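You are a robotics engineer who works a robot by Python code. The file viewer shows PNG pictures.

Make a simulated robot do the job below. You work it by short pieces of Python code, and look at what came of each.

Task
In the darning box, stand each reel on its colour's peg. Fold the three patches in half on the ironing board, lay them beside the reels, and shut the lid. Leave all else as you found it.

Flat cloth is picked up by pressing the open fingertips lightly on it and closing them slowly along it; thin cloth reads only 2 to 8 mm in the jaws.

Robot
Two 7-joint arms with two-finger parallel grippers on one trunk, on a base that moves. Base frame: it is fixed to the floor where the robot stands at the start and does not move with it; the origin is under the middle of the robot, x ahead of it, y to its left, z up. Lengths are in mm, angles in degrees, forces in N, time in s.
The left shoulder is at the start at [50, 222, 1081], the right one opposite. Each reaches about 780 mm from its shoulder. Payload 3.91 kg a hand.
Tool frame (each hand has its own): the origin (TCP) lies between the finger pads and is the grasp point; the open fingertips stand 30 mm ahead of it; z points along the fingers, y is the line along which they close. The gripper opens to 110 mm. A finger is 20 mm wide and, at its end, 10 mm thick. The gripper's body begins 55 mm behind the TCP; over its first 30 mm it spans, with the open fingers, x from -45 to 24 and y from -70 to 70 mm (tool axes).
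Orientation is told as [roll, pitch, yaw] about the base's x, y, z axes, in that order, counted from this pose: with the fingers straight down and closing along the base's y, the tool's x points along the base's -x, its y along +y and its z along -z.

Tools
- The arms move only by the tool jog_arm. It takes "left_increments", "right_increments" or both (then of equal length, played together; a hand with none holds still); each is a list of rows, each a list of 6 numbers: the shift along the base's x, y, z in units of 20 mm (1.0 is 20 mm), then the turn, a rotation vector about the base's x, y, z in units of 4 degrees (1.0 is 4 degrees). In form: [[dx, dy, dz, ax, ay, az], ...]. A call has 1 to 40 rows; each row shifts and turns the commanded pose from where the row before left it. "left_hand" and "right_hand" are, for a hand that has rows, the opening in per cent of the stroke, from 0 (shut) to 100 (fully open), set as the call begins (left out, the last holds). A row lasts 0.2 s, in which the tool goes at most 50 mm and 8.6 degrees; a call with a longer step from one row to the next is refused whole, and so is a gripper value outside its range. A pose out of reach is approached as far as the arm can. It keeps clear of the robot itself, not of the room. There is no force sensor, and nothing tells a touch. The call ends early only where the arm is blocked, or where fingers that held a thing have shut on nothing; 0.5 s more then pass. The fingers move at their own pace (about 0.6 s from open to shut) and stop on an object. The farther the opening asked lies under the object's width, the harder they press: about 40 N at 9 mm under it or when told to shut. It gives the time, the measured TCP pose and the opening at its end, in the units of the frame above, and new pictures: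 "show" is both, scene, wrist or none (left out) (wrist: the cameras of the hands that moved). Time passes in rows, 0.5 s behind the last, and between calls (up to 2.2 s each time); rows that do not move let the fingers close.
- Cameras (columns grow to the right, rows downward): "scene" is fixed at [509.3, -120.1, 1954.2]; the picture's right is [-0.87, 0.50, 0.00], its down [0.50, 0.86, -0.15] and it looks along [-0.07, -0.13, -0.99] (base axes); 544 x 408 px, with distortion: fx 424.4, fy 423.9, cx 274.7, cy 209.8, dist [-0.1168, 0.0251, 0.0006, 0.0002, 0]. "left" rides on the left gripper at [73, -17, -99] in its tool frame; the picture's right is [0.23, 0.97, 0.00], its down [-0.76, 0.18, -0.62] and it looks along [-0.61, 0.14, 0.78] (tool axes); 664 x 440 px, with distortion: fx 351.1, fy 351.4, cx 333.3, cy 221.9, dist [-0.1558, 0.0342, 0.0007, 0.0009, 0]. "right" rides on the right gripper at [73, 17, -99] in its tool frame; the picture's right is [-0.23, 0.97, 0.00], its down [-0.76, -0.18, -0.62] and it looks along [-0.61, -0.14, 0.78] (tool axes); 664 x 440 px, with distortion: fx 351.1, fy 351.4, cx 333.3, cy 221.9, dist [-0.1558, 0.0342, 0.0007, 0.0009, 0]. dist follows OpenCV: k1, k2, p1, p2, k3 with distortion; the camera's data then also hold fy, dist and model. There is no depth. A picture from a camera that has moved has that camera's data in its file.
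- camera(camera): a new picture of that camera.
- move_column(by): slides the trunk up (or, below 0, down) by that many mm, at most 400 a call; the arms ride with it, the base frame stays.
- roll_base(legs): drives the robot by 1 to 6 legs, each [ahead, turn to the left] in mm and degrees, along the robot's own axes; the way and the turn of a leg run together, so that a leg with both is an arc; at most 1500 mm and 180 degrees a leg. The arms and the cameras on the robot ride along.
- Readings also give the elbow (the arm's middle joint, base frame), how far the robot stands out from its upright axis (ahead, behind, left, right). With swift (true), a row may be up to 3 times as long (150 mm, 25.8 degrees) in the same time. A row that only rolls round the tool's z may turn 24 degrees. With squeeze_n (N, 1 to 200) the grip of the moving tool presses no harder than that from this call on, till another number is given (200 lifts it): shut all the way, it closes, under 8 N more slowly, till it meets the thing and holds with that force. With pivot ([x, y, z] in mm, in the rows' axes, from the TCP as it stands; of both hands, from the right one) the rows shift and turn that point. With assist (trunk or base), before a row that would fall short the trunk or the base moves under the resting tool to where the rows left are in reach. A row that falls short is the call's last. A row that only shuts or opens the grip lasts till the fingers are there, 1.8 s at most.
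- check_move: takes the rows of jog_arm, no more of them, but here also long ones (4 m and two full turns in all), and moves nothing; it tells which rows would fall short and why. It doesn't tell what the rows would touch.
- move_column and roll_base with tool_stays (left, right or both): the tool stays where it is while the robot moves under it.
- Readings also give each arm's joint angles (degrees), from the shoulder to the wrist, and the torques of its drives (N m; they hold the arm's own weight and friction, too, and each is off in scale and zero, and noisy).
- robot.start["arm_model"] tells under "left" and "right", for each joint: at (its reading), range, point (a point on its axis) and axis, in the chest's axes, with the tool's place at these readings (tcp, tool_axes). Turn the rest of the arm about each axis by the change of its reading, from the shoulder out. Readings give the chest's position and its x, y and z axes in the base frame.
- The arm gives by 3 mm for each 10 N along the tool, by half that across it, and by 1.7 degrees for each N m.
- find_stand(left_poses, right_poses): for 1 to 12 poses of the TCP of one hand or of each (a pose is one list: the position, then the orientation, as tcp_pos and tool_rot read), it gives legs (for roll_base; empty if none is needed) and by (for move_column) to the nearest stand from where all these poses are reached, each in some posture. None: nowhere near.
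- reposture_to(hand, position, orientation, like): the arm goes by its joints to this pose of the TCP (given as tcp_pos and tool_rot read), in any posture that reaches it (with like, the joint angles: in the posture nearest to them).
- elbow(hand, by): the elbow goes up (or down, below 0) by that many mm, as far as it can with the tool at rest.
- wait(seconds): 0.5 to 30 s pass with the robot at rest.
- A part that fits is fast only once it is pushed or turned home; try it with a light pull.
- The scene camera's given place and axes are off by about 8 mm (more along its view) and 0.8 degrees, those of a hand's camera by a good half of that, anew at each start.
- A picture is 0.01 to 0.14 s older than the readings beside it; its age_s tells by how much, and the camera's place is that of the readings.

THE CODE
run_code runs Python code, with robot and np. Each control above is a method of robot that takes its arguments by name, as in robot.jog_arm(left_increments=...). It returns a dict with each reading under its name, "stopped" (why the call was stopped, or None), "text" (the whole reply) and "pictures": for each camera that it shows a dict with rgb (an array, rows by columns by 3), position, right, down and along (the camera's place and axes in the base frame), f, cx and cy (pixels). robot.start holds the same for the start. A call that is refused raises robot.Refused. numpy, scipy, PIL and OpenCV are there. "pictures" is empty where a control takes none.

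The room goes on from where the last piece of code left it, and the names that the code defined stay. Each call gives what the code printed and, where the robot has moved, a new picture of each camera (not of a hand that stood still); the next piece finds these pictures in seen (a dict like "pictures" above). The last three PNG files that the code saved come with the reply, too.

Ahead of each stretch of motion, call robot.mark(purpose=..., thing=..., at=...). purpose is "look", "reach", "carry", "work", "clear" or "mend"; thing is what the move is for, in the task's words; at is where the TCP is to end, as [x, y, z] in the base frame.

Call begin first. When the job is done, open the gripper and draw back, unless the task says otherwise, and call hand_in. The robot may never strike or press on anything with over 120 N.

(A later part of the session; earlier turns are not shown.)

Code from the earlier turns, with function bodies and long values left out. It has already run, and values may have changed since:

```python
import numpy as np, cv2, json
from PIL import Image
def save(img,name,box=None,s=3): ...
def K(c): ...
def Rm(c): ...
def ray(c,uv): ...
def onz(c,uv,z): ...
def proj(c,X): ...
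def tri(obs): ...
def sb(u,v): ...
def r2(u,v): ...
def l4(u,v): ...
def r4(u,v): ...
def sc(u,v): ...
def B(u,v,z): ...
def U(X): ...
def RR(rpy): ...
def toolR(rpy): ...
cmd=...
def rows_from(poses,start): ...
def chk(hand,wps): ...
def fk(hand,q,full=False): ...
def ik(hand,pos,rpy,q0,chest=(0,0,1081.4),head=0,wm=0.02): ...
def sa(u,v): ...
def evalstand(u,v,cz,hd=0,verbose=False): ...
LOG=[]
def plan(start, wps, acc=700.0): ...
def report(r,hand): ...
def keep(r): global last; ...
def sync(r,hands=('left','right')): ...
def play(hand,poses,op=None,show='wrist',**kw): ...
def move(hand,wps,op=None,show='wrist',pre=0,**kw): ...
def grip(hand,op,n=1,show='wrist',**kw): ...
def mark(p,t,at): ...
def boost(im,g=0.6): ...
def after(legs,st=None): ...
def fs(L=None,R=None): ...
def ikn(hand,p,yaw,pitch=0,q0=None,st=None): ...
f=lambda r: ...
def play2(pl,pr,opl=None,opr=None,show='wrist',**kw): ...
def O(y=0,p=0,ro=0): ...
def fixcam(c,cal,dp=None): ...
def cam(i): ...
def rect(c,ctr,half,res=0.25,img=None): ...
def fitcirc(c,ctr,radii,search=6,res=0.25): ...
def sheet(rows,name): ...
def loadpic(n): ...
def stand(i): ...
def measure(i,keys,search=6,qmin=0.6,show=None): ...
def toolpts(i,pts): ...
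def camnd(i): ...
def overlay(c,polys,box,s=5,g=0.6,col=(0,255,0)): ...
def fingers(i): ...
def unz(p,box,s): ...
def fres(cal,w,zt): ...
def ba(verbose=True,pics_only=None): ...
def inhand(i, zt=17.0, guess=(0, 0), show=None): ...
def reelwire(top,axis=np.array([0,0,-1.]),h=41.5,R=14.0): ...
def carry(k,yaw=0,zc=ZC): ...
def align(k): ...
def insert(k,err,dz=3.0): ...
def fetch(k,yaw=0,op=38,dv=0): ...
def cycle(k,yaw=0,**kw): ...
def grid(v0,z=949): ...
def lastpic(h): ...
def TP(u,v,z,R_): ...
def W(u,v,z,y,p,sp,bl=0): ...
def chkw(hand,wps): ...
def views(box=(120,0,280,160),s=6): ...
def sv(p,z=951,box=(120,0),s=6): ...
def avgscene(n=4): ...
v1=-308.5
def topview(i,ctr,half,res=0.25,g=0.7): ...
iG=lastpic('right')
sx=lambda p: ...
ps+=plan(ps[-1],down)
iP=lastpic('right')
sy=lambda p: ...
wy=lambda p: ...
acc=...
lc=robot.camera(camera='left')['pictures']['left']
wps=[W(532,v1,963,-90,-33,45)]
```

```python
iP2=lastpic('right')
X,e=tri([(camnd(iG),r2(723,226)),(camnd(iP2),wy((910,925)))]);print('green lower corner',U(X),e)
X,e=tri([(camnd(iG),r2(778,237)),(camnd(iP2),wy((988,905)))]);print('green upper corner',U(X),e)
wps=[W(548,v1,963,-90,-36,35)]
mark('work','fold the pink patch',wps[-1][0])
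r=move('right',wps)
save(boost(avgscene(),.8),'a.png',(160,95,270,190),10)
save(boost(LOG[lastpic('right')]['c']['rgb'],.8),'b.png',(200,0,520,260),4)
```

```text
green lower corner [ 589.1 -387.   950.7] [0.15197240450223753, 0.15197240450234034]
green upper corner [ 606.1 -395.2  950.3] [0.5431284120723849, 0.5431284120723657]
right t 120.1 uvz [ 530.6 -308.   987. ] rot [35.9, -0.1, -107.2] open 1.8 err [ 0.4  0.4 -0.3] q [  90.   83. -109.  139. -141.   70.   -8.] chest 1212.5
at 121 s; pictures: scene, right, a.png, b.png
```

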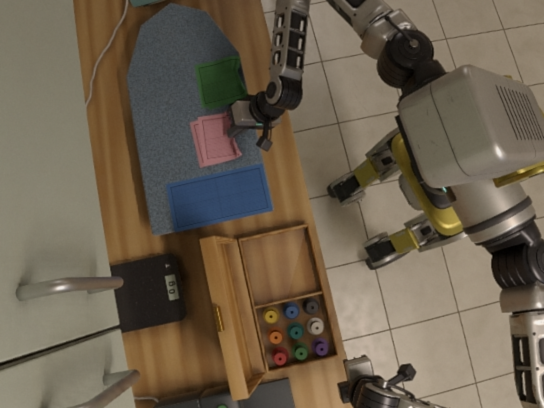

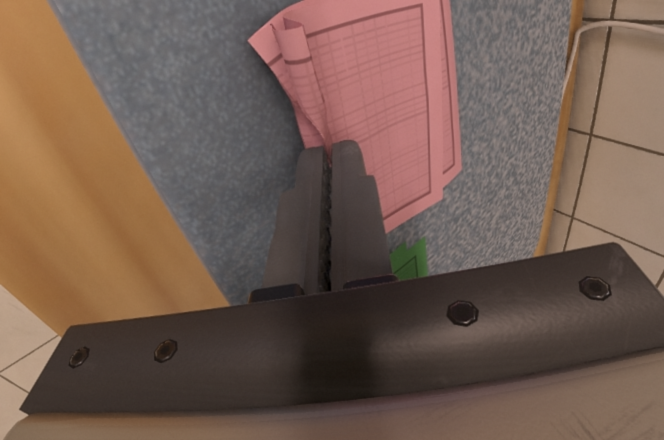

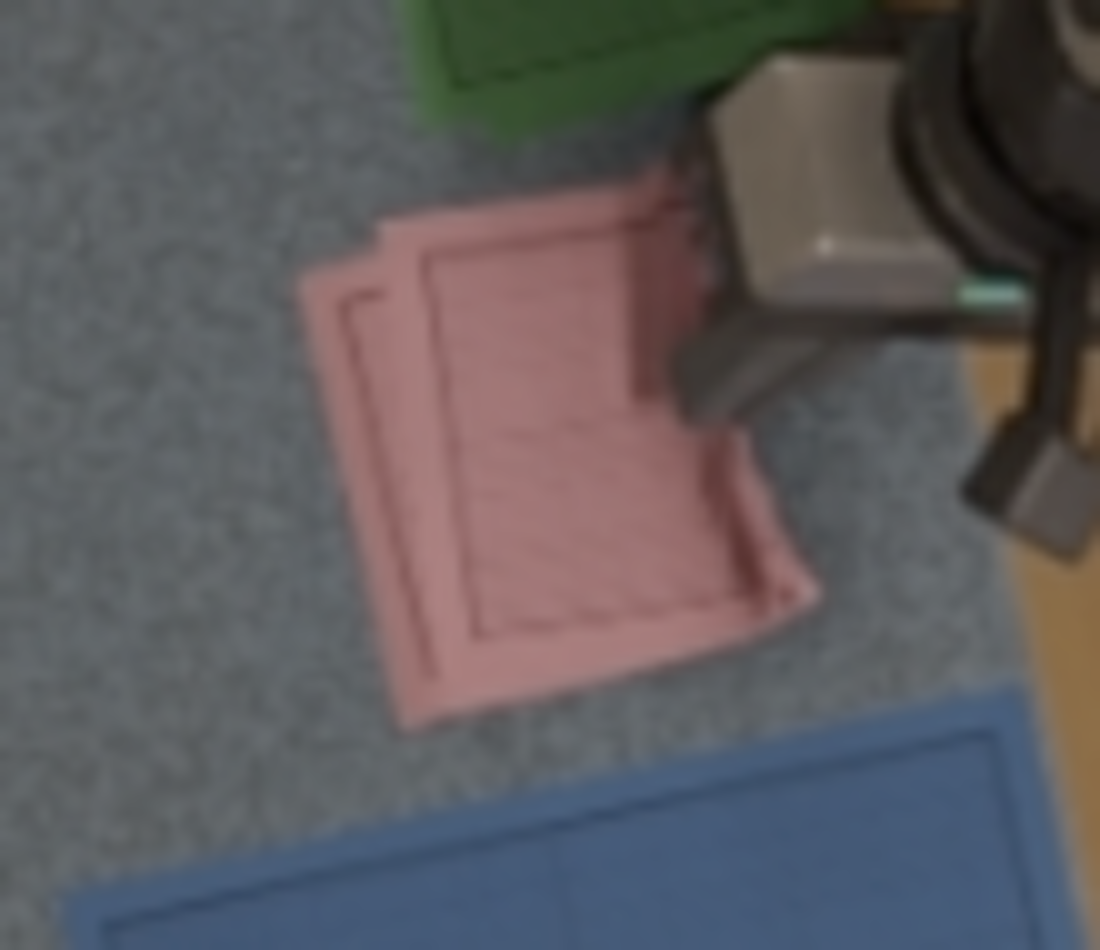

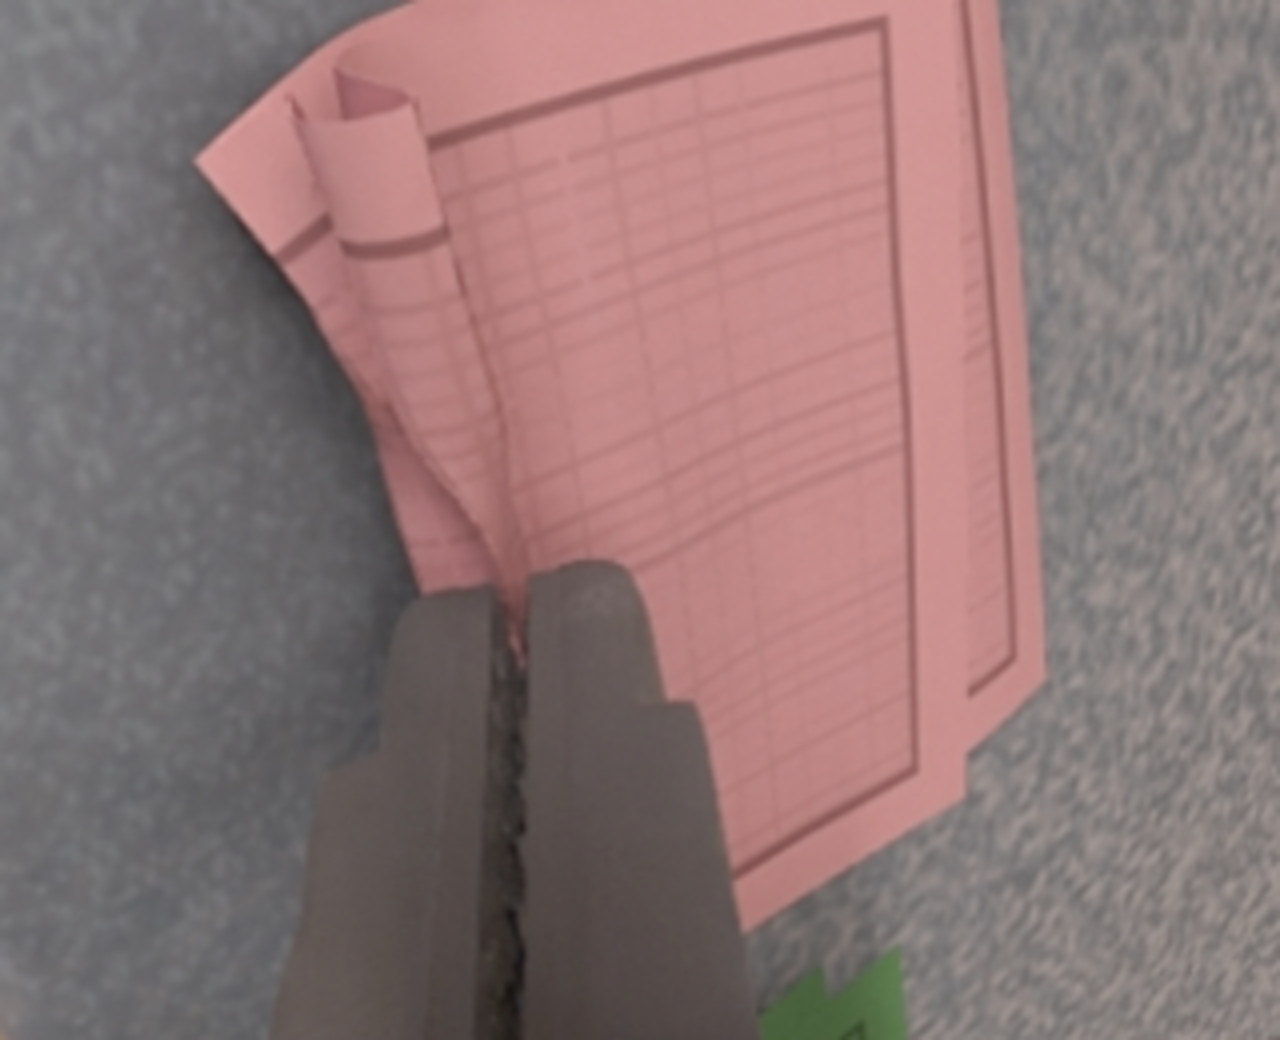

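```python
wps=[W(530,v1,962,-90,-33,45)]
mark('work','fold the pink patch',wps[-1][0])
r=move('right',wps,show='none')
mark('clear','pink patch',TP(505,v1,985,O(-90,-28)))
r=grip('right',20,show='none')
v2=-163.5
wps=[W(506,v1,980,-90,-26,70,12),W(515,v1+10,1015,-90,-15,130,15),W(585,-205,1030,-90,-3,170)]
print(chkw('right',wps))
mark('reach','blue patch',wps[-1][0])
r=move('right',wps,op=46);iP3=lastpic('right')
save(boost(avgscene(),.8),'a.png',(160,45,270,190),8)
save(boost(LOG[iP3]['c']['rgb'],.8),'b.png',(150,50,500,320),4)
Image.fromarray(topview(iP3,(570,-310,950),(90,90),0.2)).save('c.png')
```

```text
right t 121.8 uvz [ 513.7 -307.9  987.1] rot [33.1, 0.0, -107.2] open 1.8 err [ 0.2  0.6 -0.1] q [  90.   84. -108.  141. -137.   71.   -8.] chest 1212.5  
right t 122.4 uvz [ 514.1 -307.9  988. ] rot [33.2, 0.0, -107.2] open 19.6 err [0.6 0.4 0.8] q [  90.   84. -108.  141. -137.   71.   -8.] chest 1212.5  
every row is in reach
right t 124.9 uvz [ 583.2 -204.4 1059.5] rot [3.0, -0.1, -107.2] open 45.5 err [-0.1  0.6 -0.5] q [ 103.   50. -100.  102.  -85.   87.  -24.] chest 1212.6
at 125 s; pictures: scene, right, a.png, b.png, c.png
```

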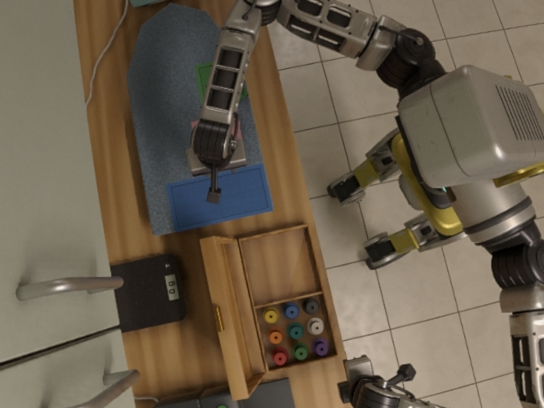

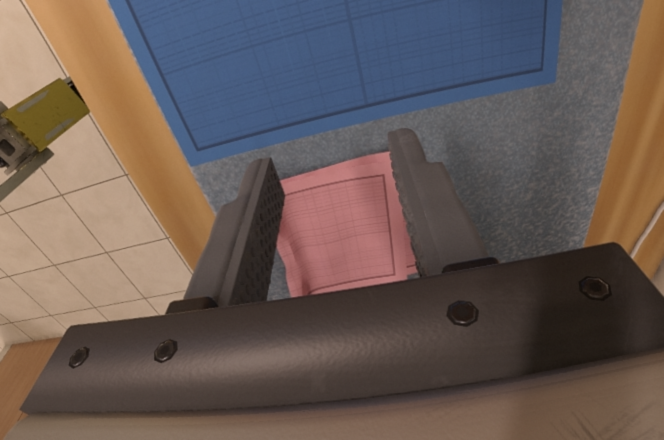

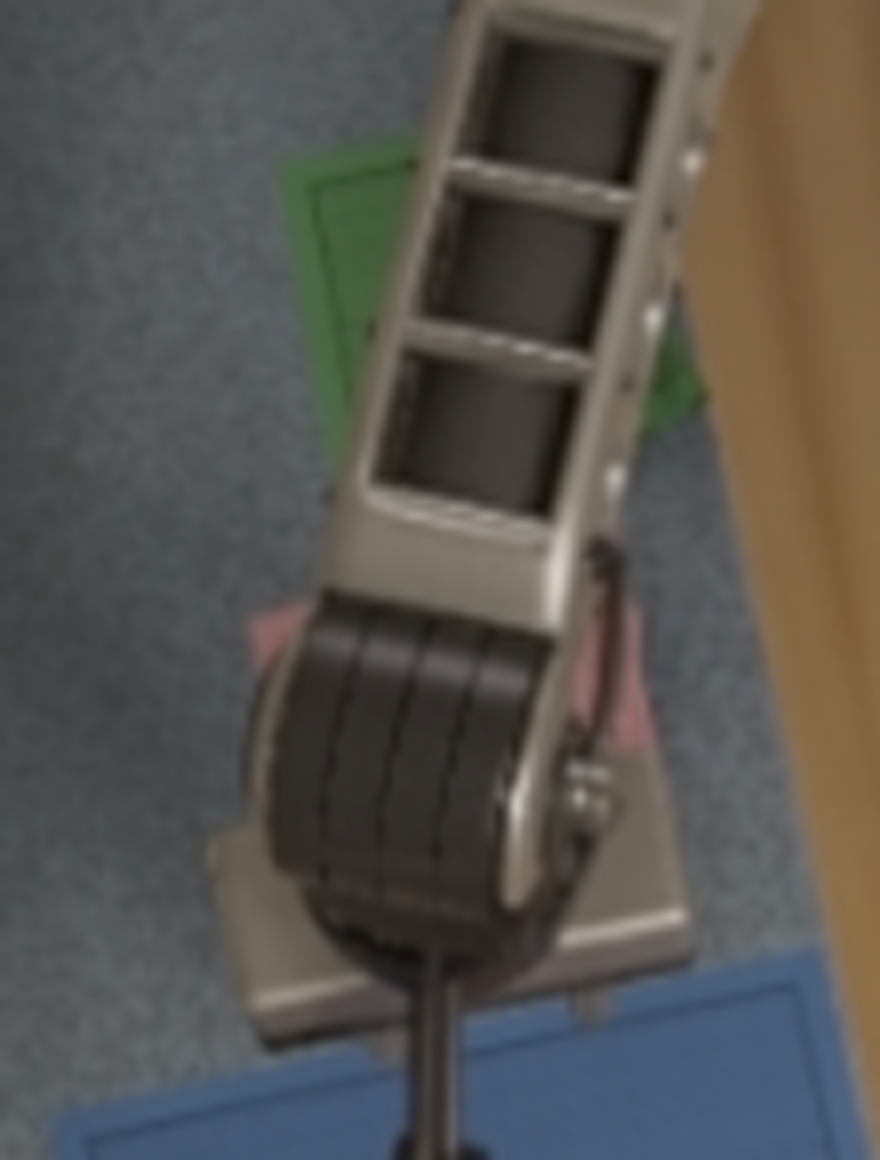

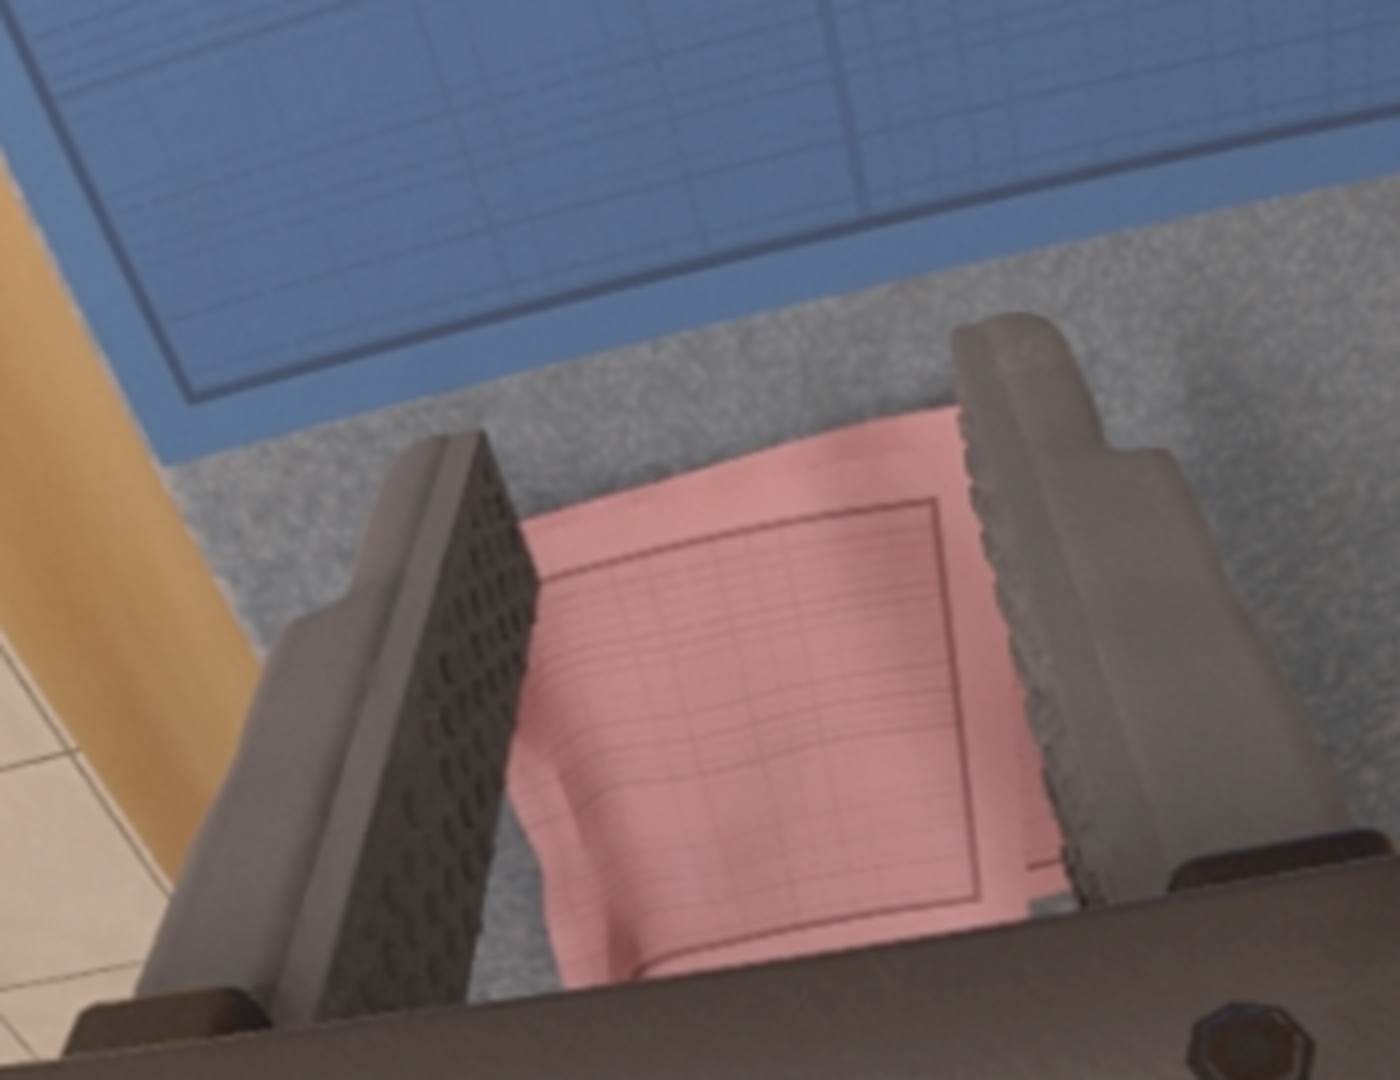

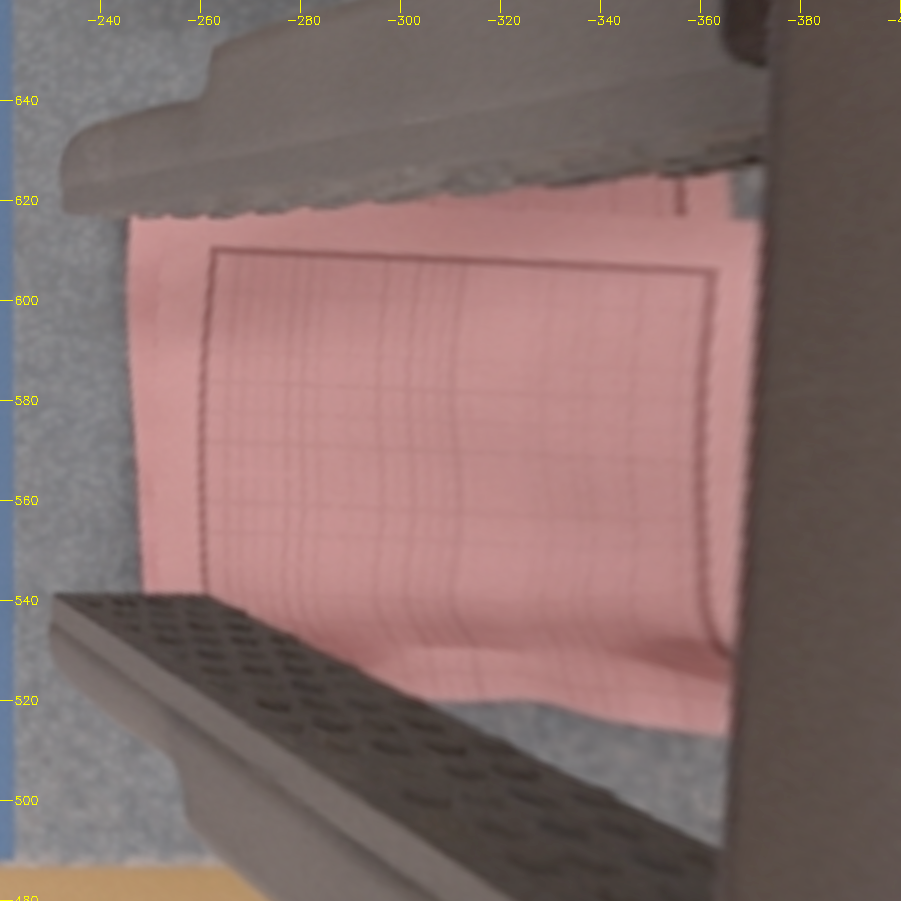

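```python
for n,p in dict(rimR=sb(205,158),topR=sb(120,180),rimL=sb(412,1128),topL=sb(320,1140),tabR=sb(222,575),tabL=sb(250,728)).items():
    print(n,[U(onz(cam(0),p,z)).round().tolist() for z in (1080,1090,1100)])
for n,p in dict(nr=sb(765,90),nl=sb(948,872),fl=sb(525,972),fr=sb(355,178),hr=sb(340,175),hl=sb(512,978)).items(): print(n,U(onz(cam(0),p,914)))
Image.fromarray(topview(8,(520,20,914),(120,130),0.25)).save('a.png')
Image.fromarray(topview(11,(500,20,914),(120,130),0.25)).save('b.png')
Image.fromarray(topview(iP3,(610,-190,949),(130,60),0.3)).save('c.png')
```

```text
rimR [[623.0, -59.0, 1080.0], [622.0, -58.0, 1090.0], [621.0, -57.0, 1100.0]]
topR [[653.0, -58.0, 1080.0], [652.0, -57.0, 1090.0], [650.0, -56.0, 1100.0]]
rimL [[622.0, 272.0, 1080.0], [621.0, 270.0, 1090.0], [620.0, 267.0, 1100.0]]
topL [[653.0, 270.0, 1080.0], [651.0, 267.0, 1090.0], [650.0, 264.0, 1100.0]]
tabR [[646.0, 81.0, 1080.0], [644.0, 80.0, 1090.0], [643.0, 80.0, 1100.0]]
tabL [[647.0, 132.0, 1080.0], [646.0, 131.0, 1090.0], [644.0, 130.0, 1100.0]]
nr [413.1 -55.5 914. ]
nl [412.2 265.9 914. ]
fl [584.6 266.8 914. ]
fr [584.5 -56.4 914. ]
hr [590.2 -58.9 914. ]
hl [590.1 268.  914. ]
at 125 s; pictures: a.png, b.png, c.png
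```

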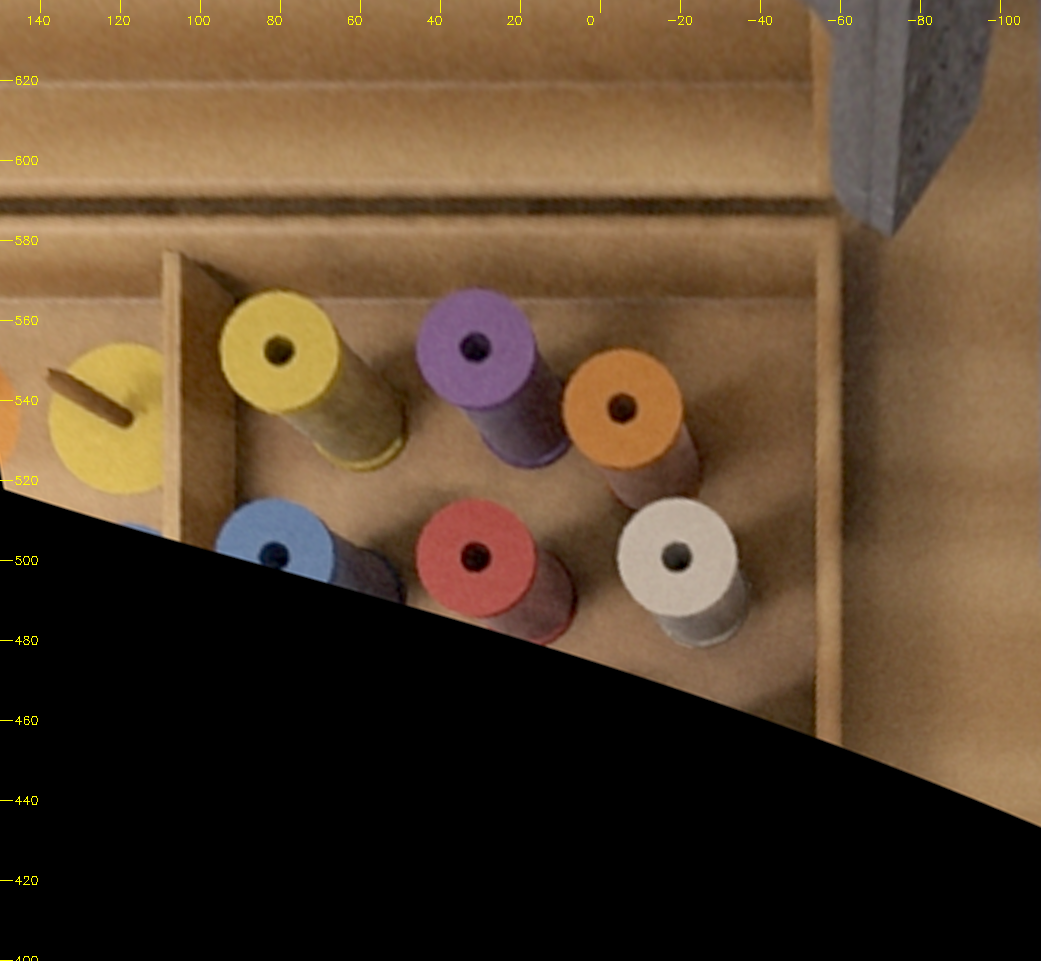

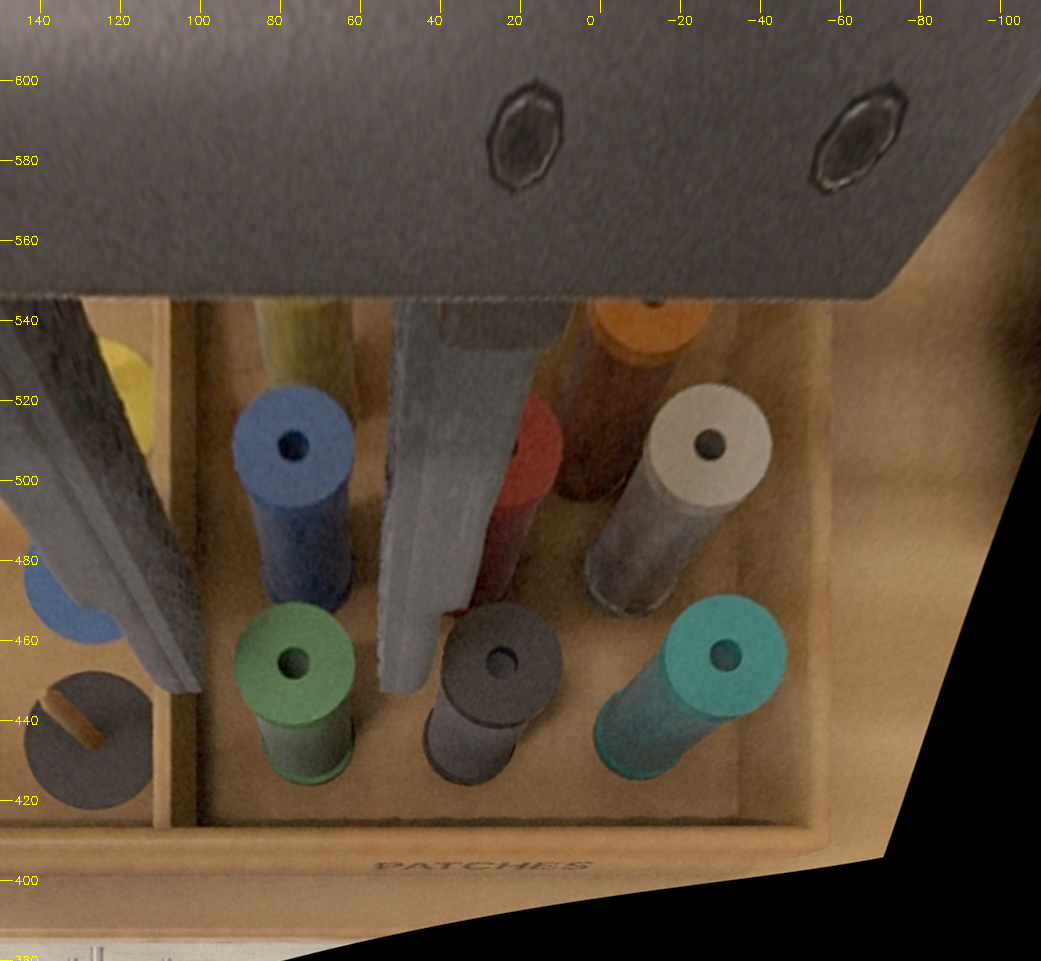

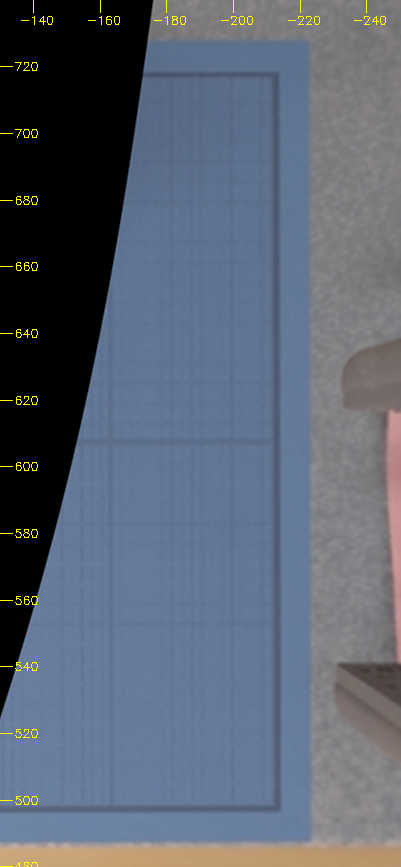

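```python
print('camera cube edge, v from TCP',U(onz(cam(0),(191,165),1090))[1]+308)
v2=-167.5
mark('reach','blue patch',B(609,v2,981))
r=move('right',[(B(608.7,v2-3,1005),O(-90),150,15),(B(608.7,v2,981),O(-90),45)],show='none')
assert not r['stopped']
r=grip('right',0,squeeze_n=20)
Image.fromarray(topview(lastpic('right'),(612,v2,949),(125,75),0.3)).save('c.png')
v3=-174
up=[W(611,v2-1,980,-90,0,90,20),W(668,v3,1045,-90,0,110,15),W(682,v3,1061,-90,0,70)]
down=[W(645,v3,1048,-90,-4,85,15),W(595,v3,1000,-90,-22,100,20),W(560,v3,966,-90,-38,90,10),W(532,v3,962,-90,-42,60)]
ps=plan(cmd['right'],up);ps+=plan(ps[-1],down);print(len(ps))
print(robot.check_move(right_increments=rows_from(ps,cmd['right']))['text'])
```

```text
camera cube edge, v from TCP 94.17009051341421
right t 126.4 uvz [ 609.  -167.   982.8] rot [0.1, 0.1, -107.2] open 45.5 err [0.4 0.3 1.8] q [  93.   40. -102.   89.  -88.   80.  -27.] chest 1212.7  
right t 128.9 uvz [ 608.4 -166.7  982.8] rot [0.3, 0.2, -107.1] open 1.8 err [-0.1  0.8  1.8] q [  93.   41. -102.   90.  -88.   80.  -27.] chest 1212.5  
23
every row is in reach
at 129 s; pictures: scene, right, c.png
```

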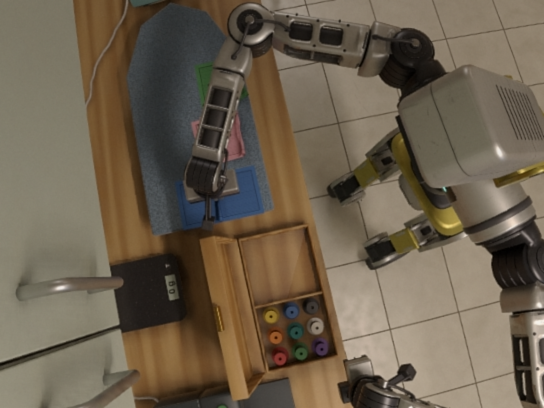

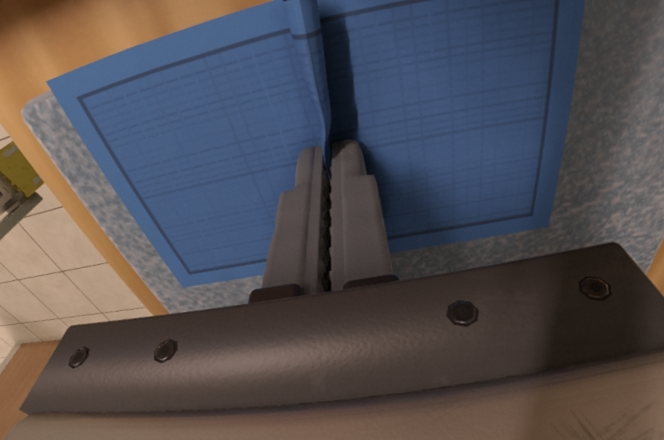

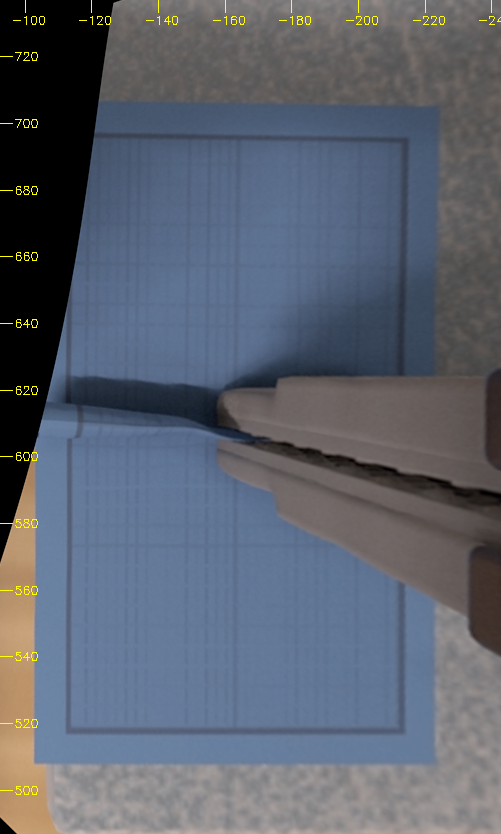

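```python
mark('work','fold the blue patch',ps[-1][0])
r=play('right',ps)
save(boost(avgscene(),.7),'a.png',(170,110,290,240),8)
save(boost(LOG[lastpic('right')]['c']['rgb'],.7),'b.png',(200,0,520,260),4)
```

```text
right t 134.0 uvz [ 512.5 -172.8  984.3] rot [42.1, 0.3, -107.2] open 1.8 err [0.9 1.  0. ] q [  94.   46. -116.  137. -146.   88.   25.] chest 1211.9
at 134 s; pictures: scene, right, a.png, b.png
```

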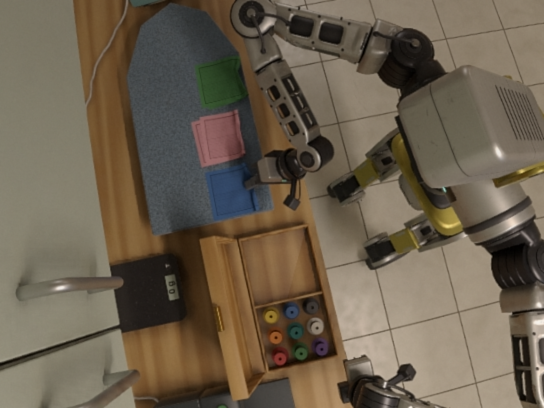

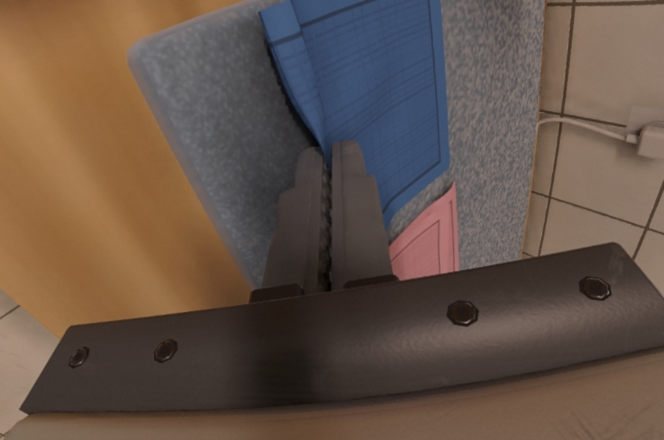

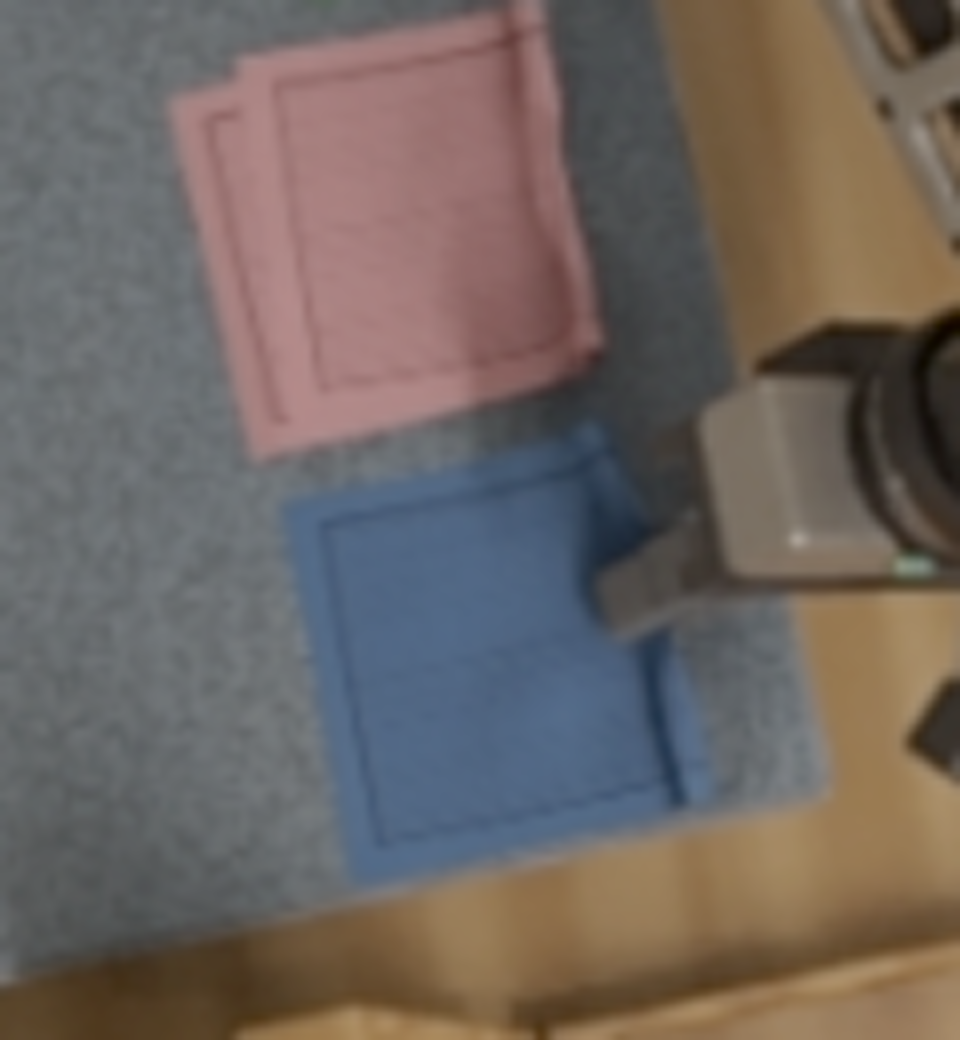

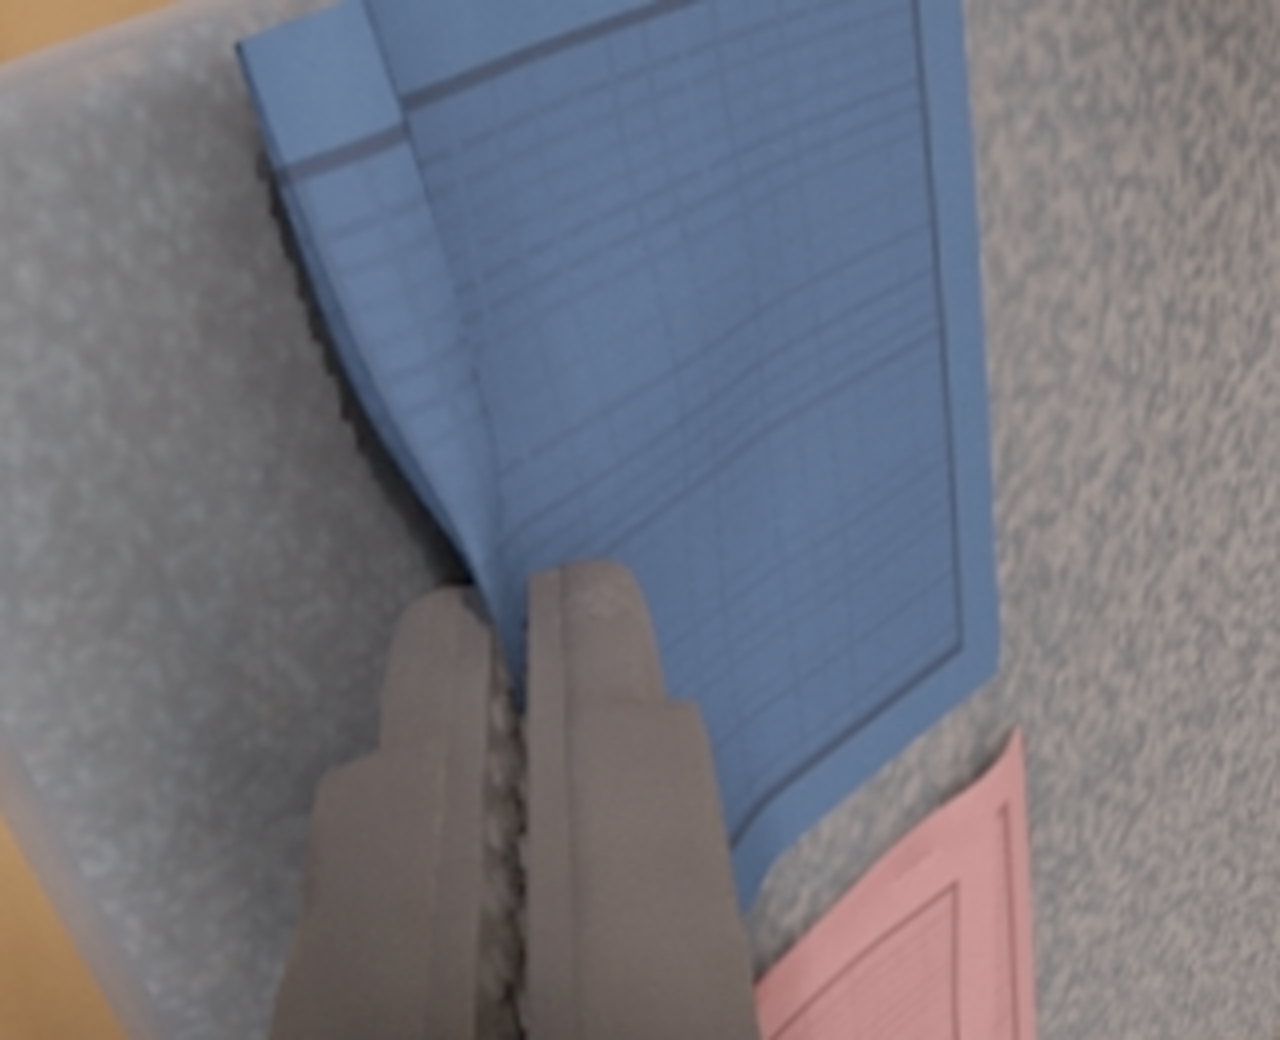

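```python
mark('clear','blue patch',TP(508,v3,978,O(-90,-35)))
r=grip('right',16,show='none')
wps=[W(508,v3,976,-90,-38,70,12),W(512,v3-10,1010,-90,-25,130,15),W(580,-300,1010,-90,-3,180,15),W(585,-325,975,-90,0,100)]
print(chkw('right',wps))
mark('reach','pink patch',wps[-1][0])
r=move('right',wps,op=24);iP4=lastpic('right')
save(boost(avgscene(),.7),'a.png',(170,110,290,240),8)
save(boost(LOG[iP4]['c']['rgb'],.8),'b.png',(100,0,560,320),3)
Image.fromarray(topview(iP4,(570,-310,951),(90,90),0.2)).save('c.png')
```

```text
right t 134.7 uvz [ 513.4 -173.2  986.2] rot [42.5, 0.2, -107.3] open 15.4 err [1.7 0.4 1.9] q [  94.   46. -116.  137. -146.   88.   25.] chest 1211.9  
every row is in reach
right t 137.3 uvz [ 585.  -324.7 1005. ] rot [0.3, 0.1, -107.4] open 24.5 err [0.1 0.3 0. ] q [ 101.   68. -106.  102.  -88.   83.  -41.] chest 1211.4
at 137 s; pictures: scene, right, a.png, b.png, c.png
```

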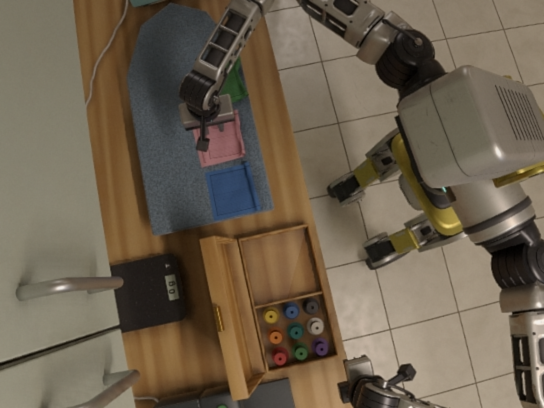

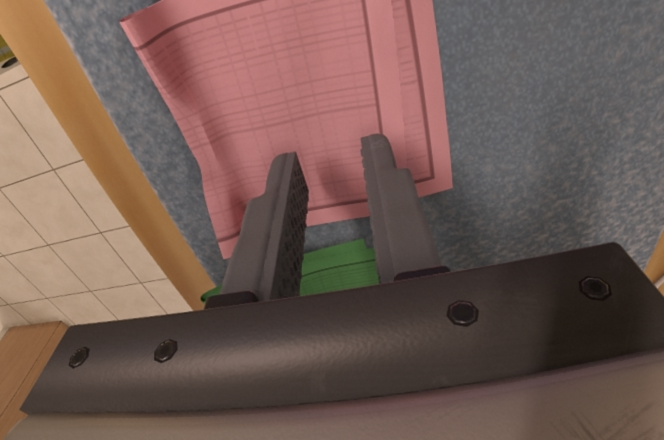

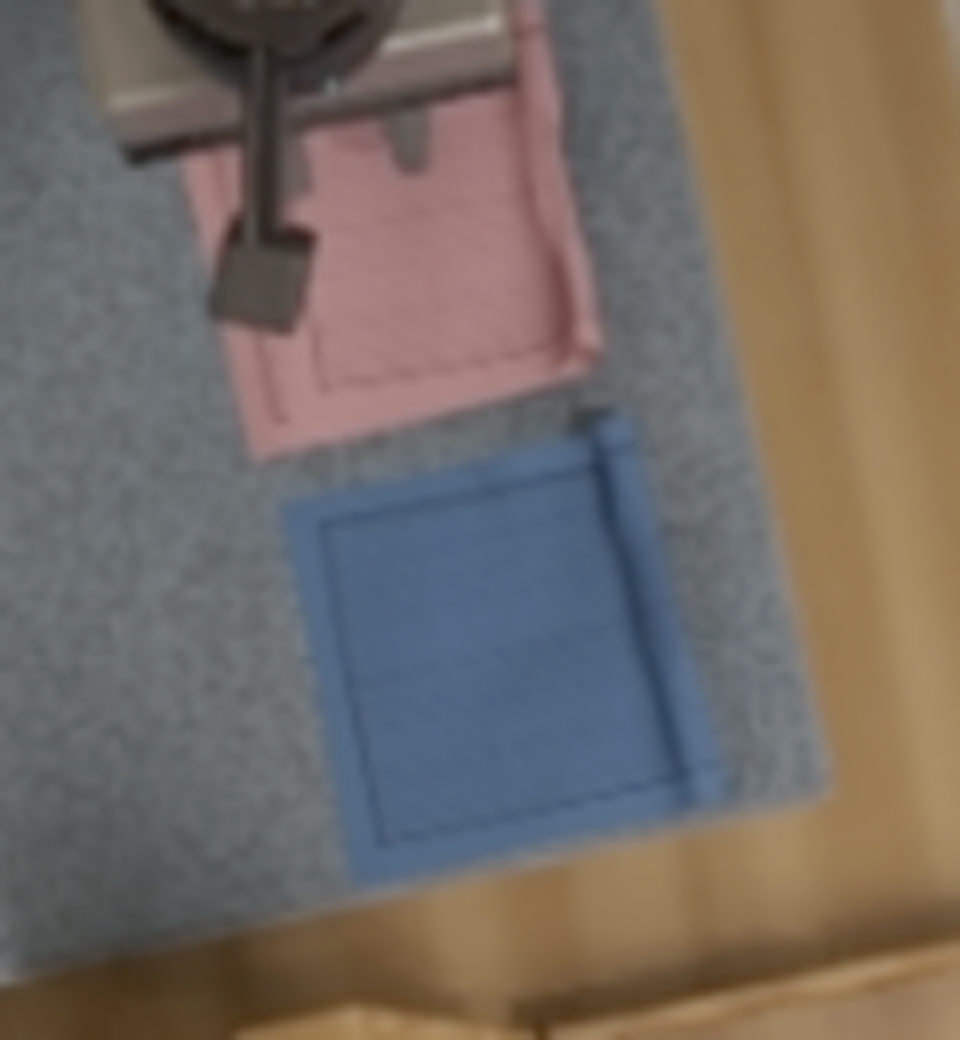

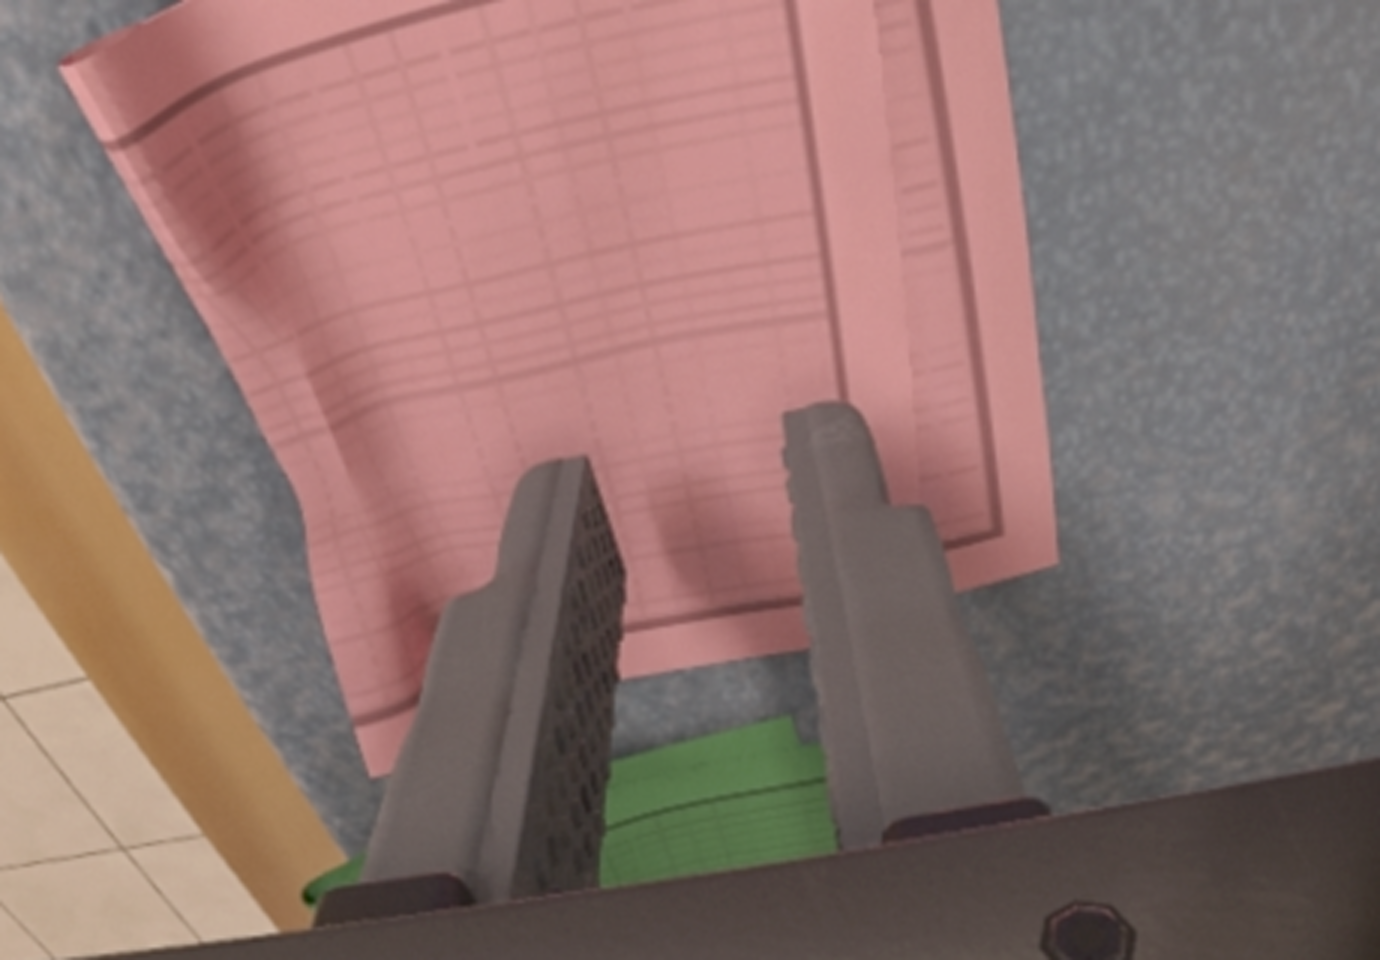

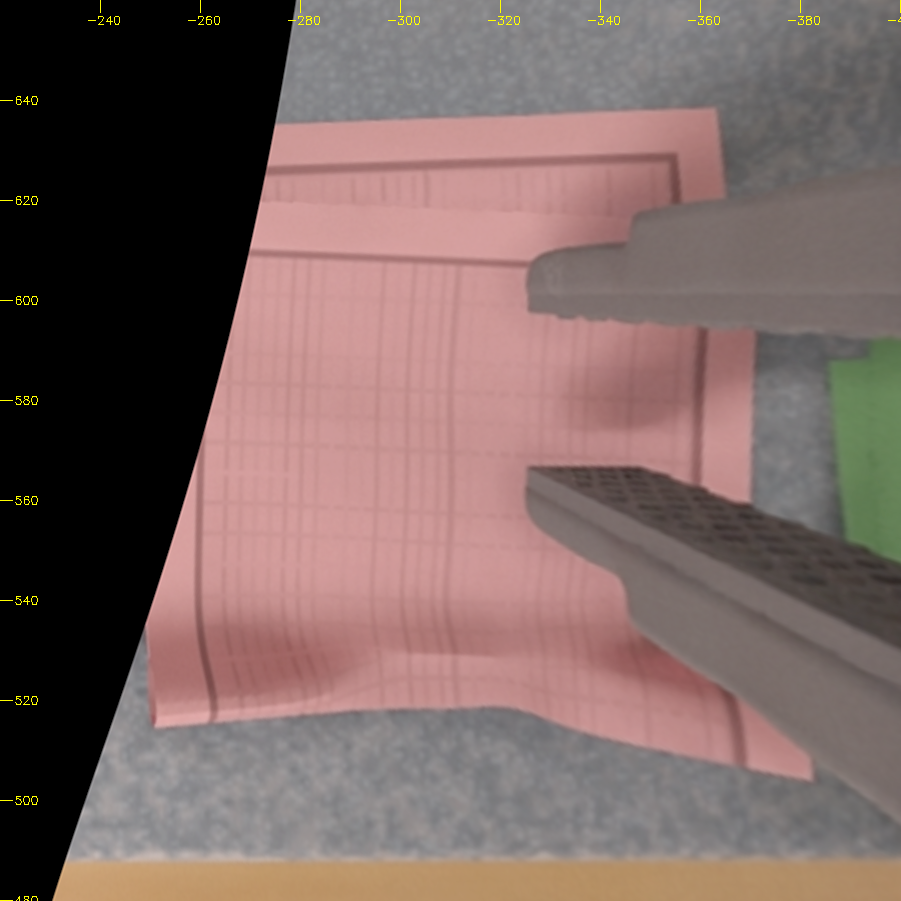

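```python
mark('work','even out the fold of the pink patch',B(599,-322,982.5))
r=move('right',[(B(582,-325,982.5),O(-90),50,2),(B(599,-322.5,982.5),O(-90),25)]);iP5=lastpic('right')
Image.fromarray(topview(iP5,(570,-310,951),(90,90),0.2)).save('c.png')
```

```text
right t 138.8 uvz [ 598.9 -322.   983.1] rot [-0.2, 0.1, -107.5] open 24.5 err [0.1 0.5 0.6] q [  97.   65. -107.   98.  -88.   80.  -43.] chest 1211.4
at 139 s; pictures: scene, right, c.png
```

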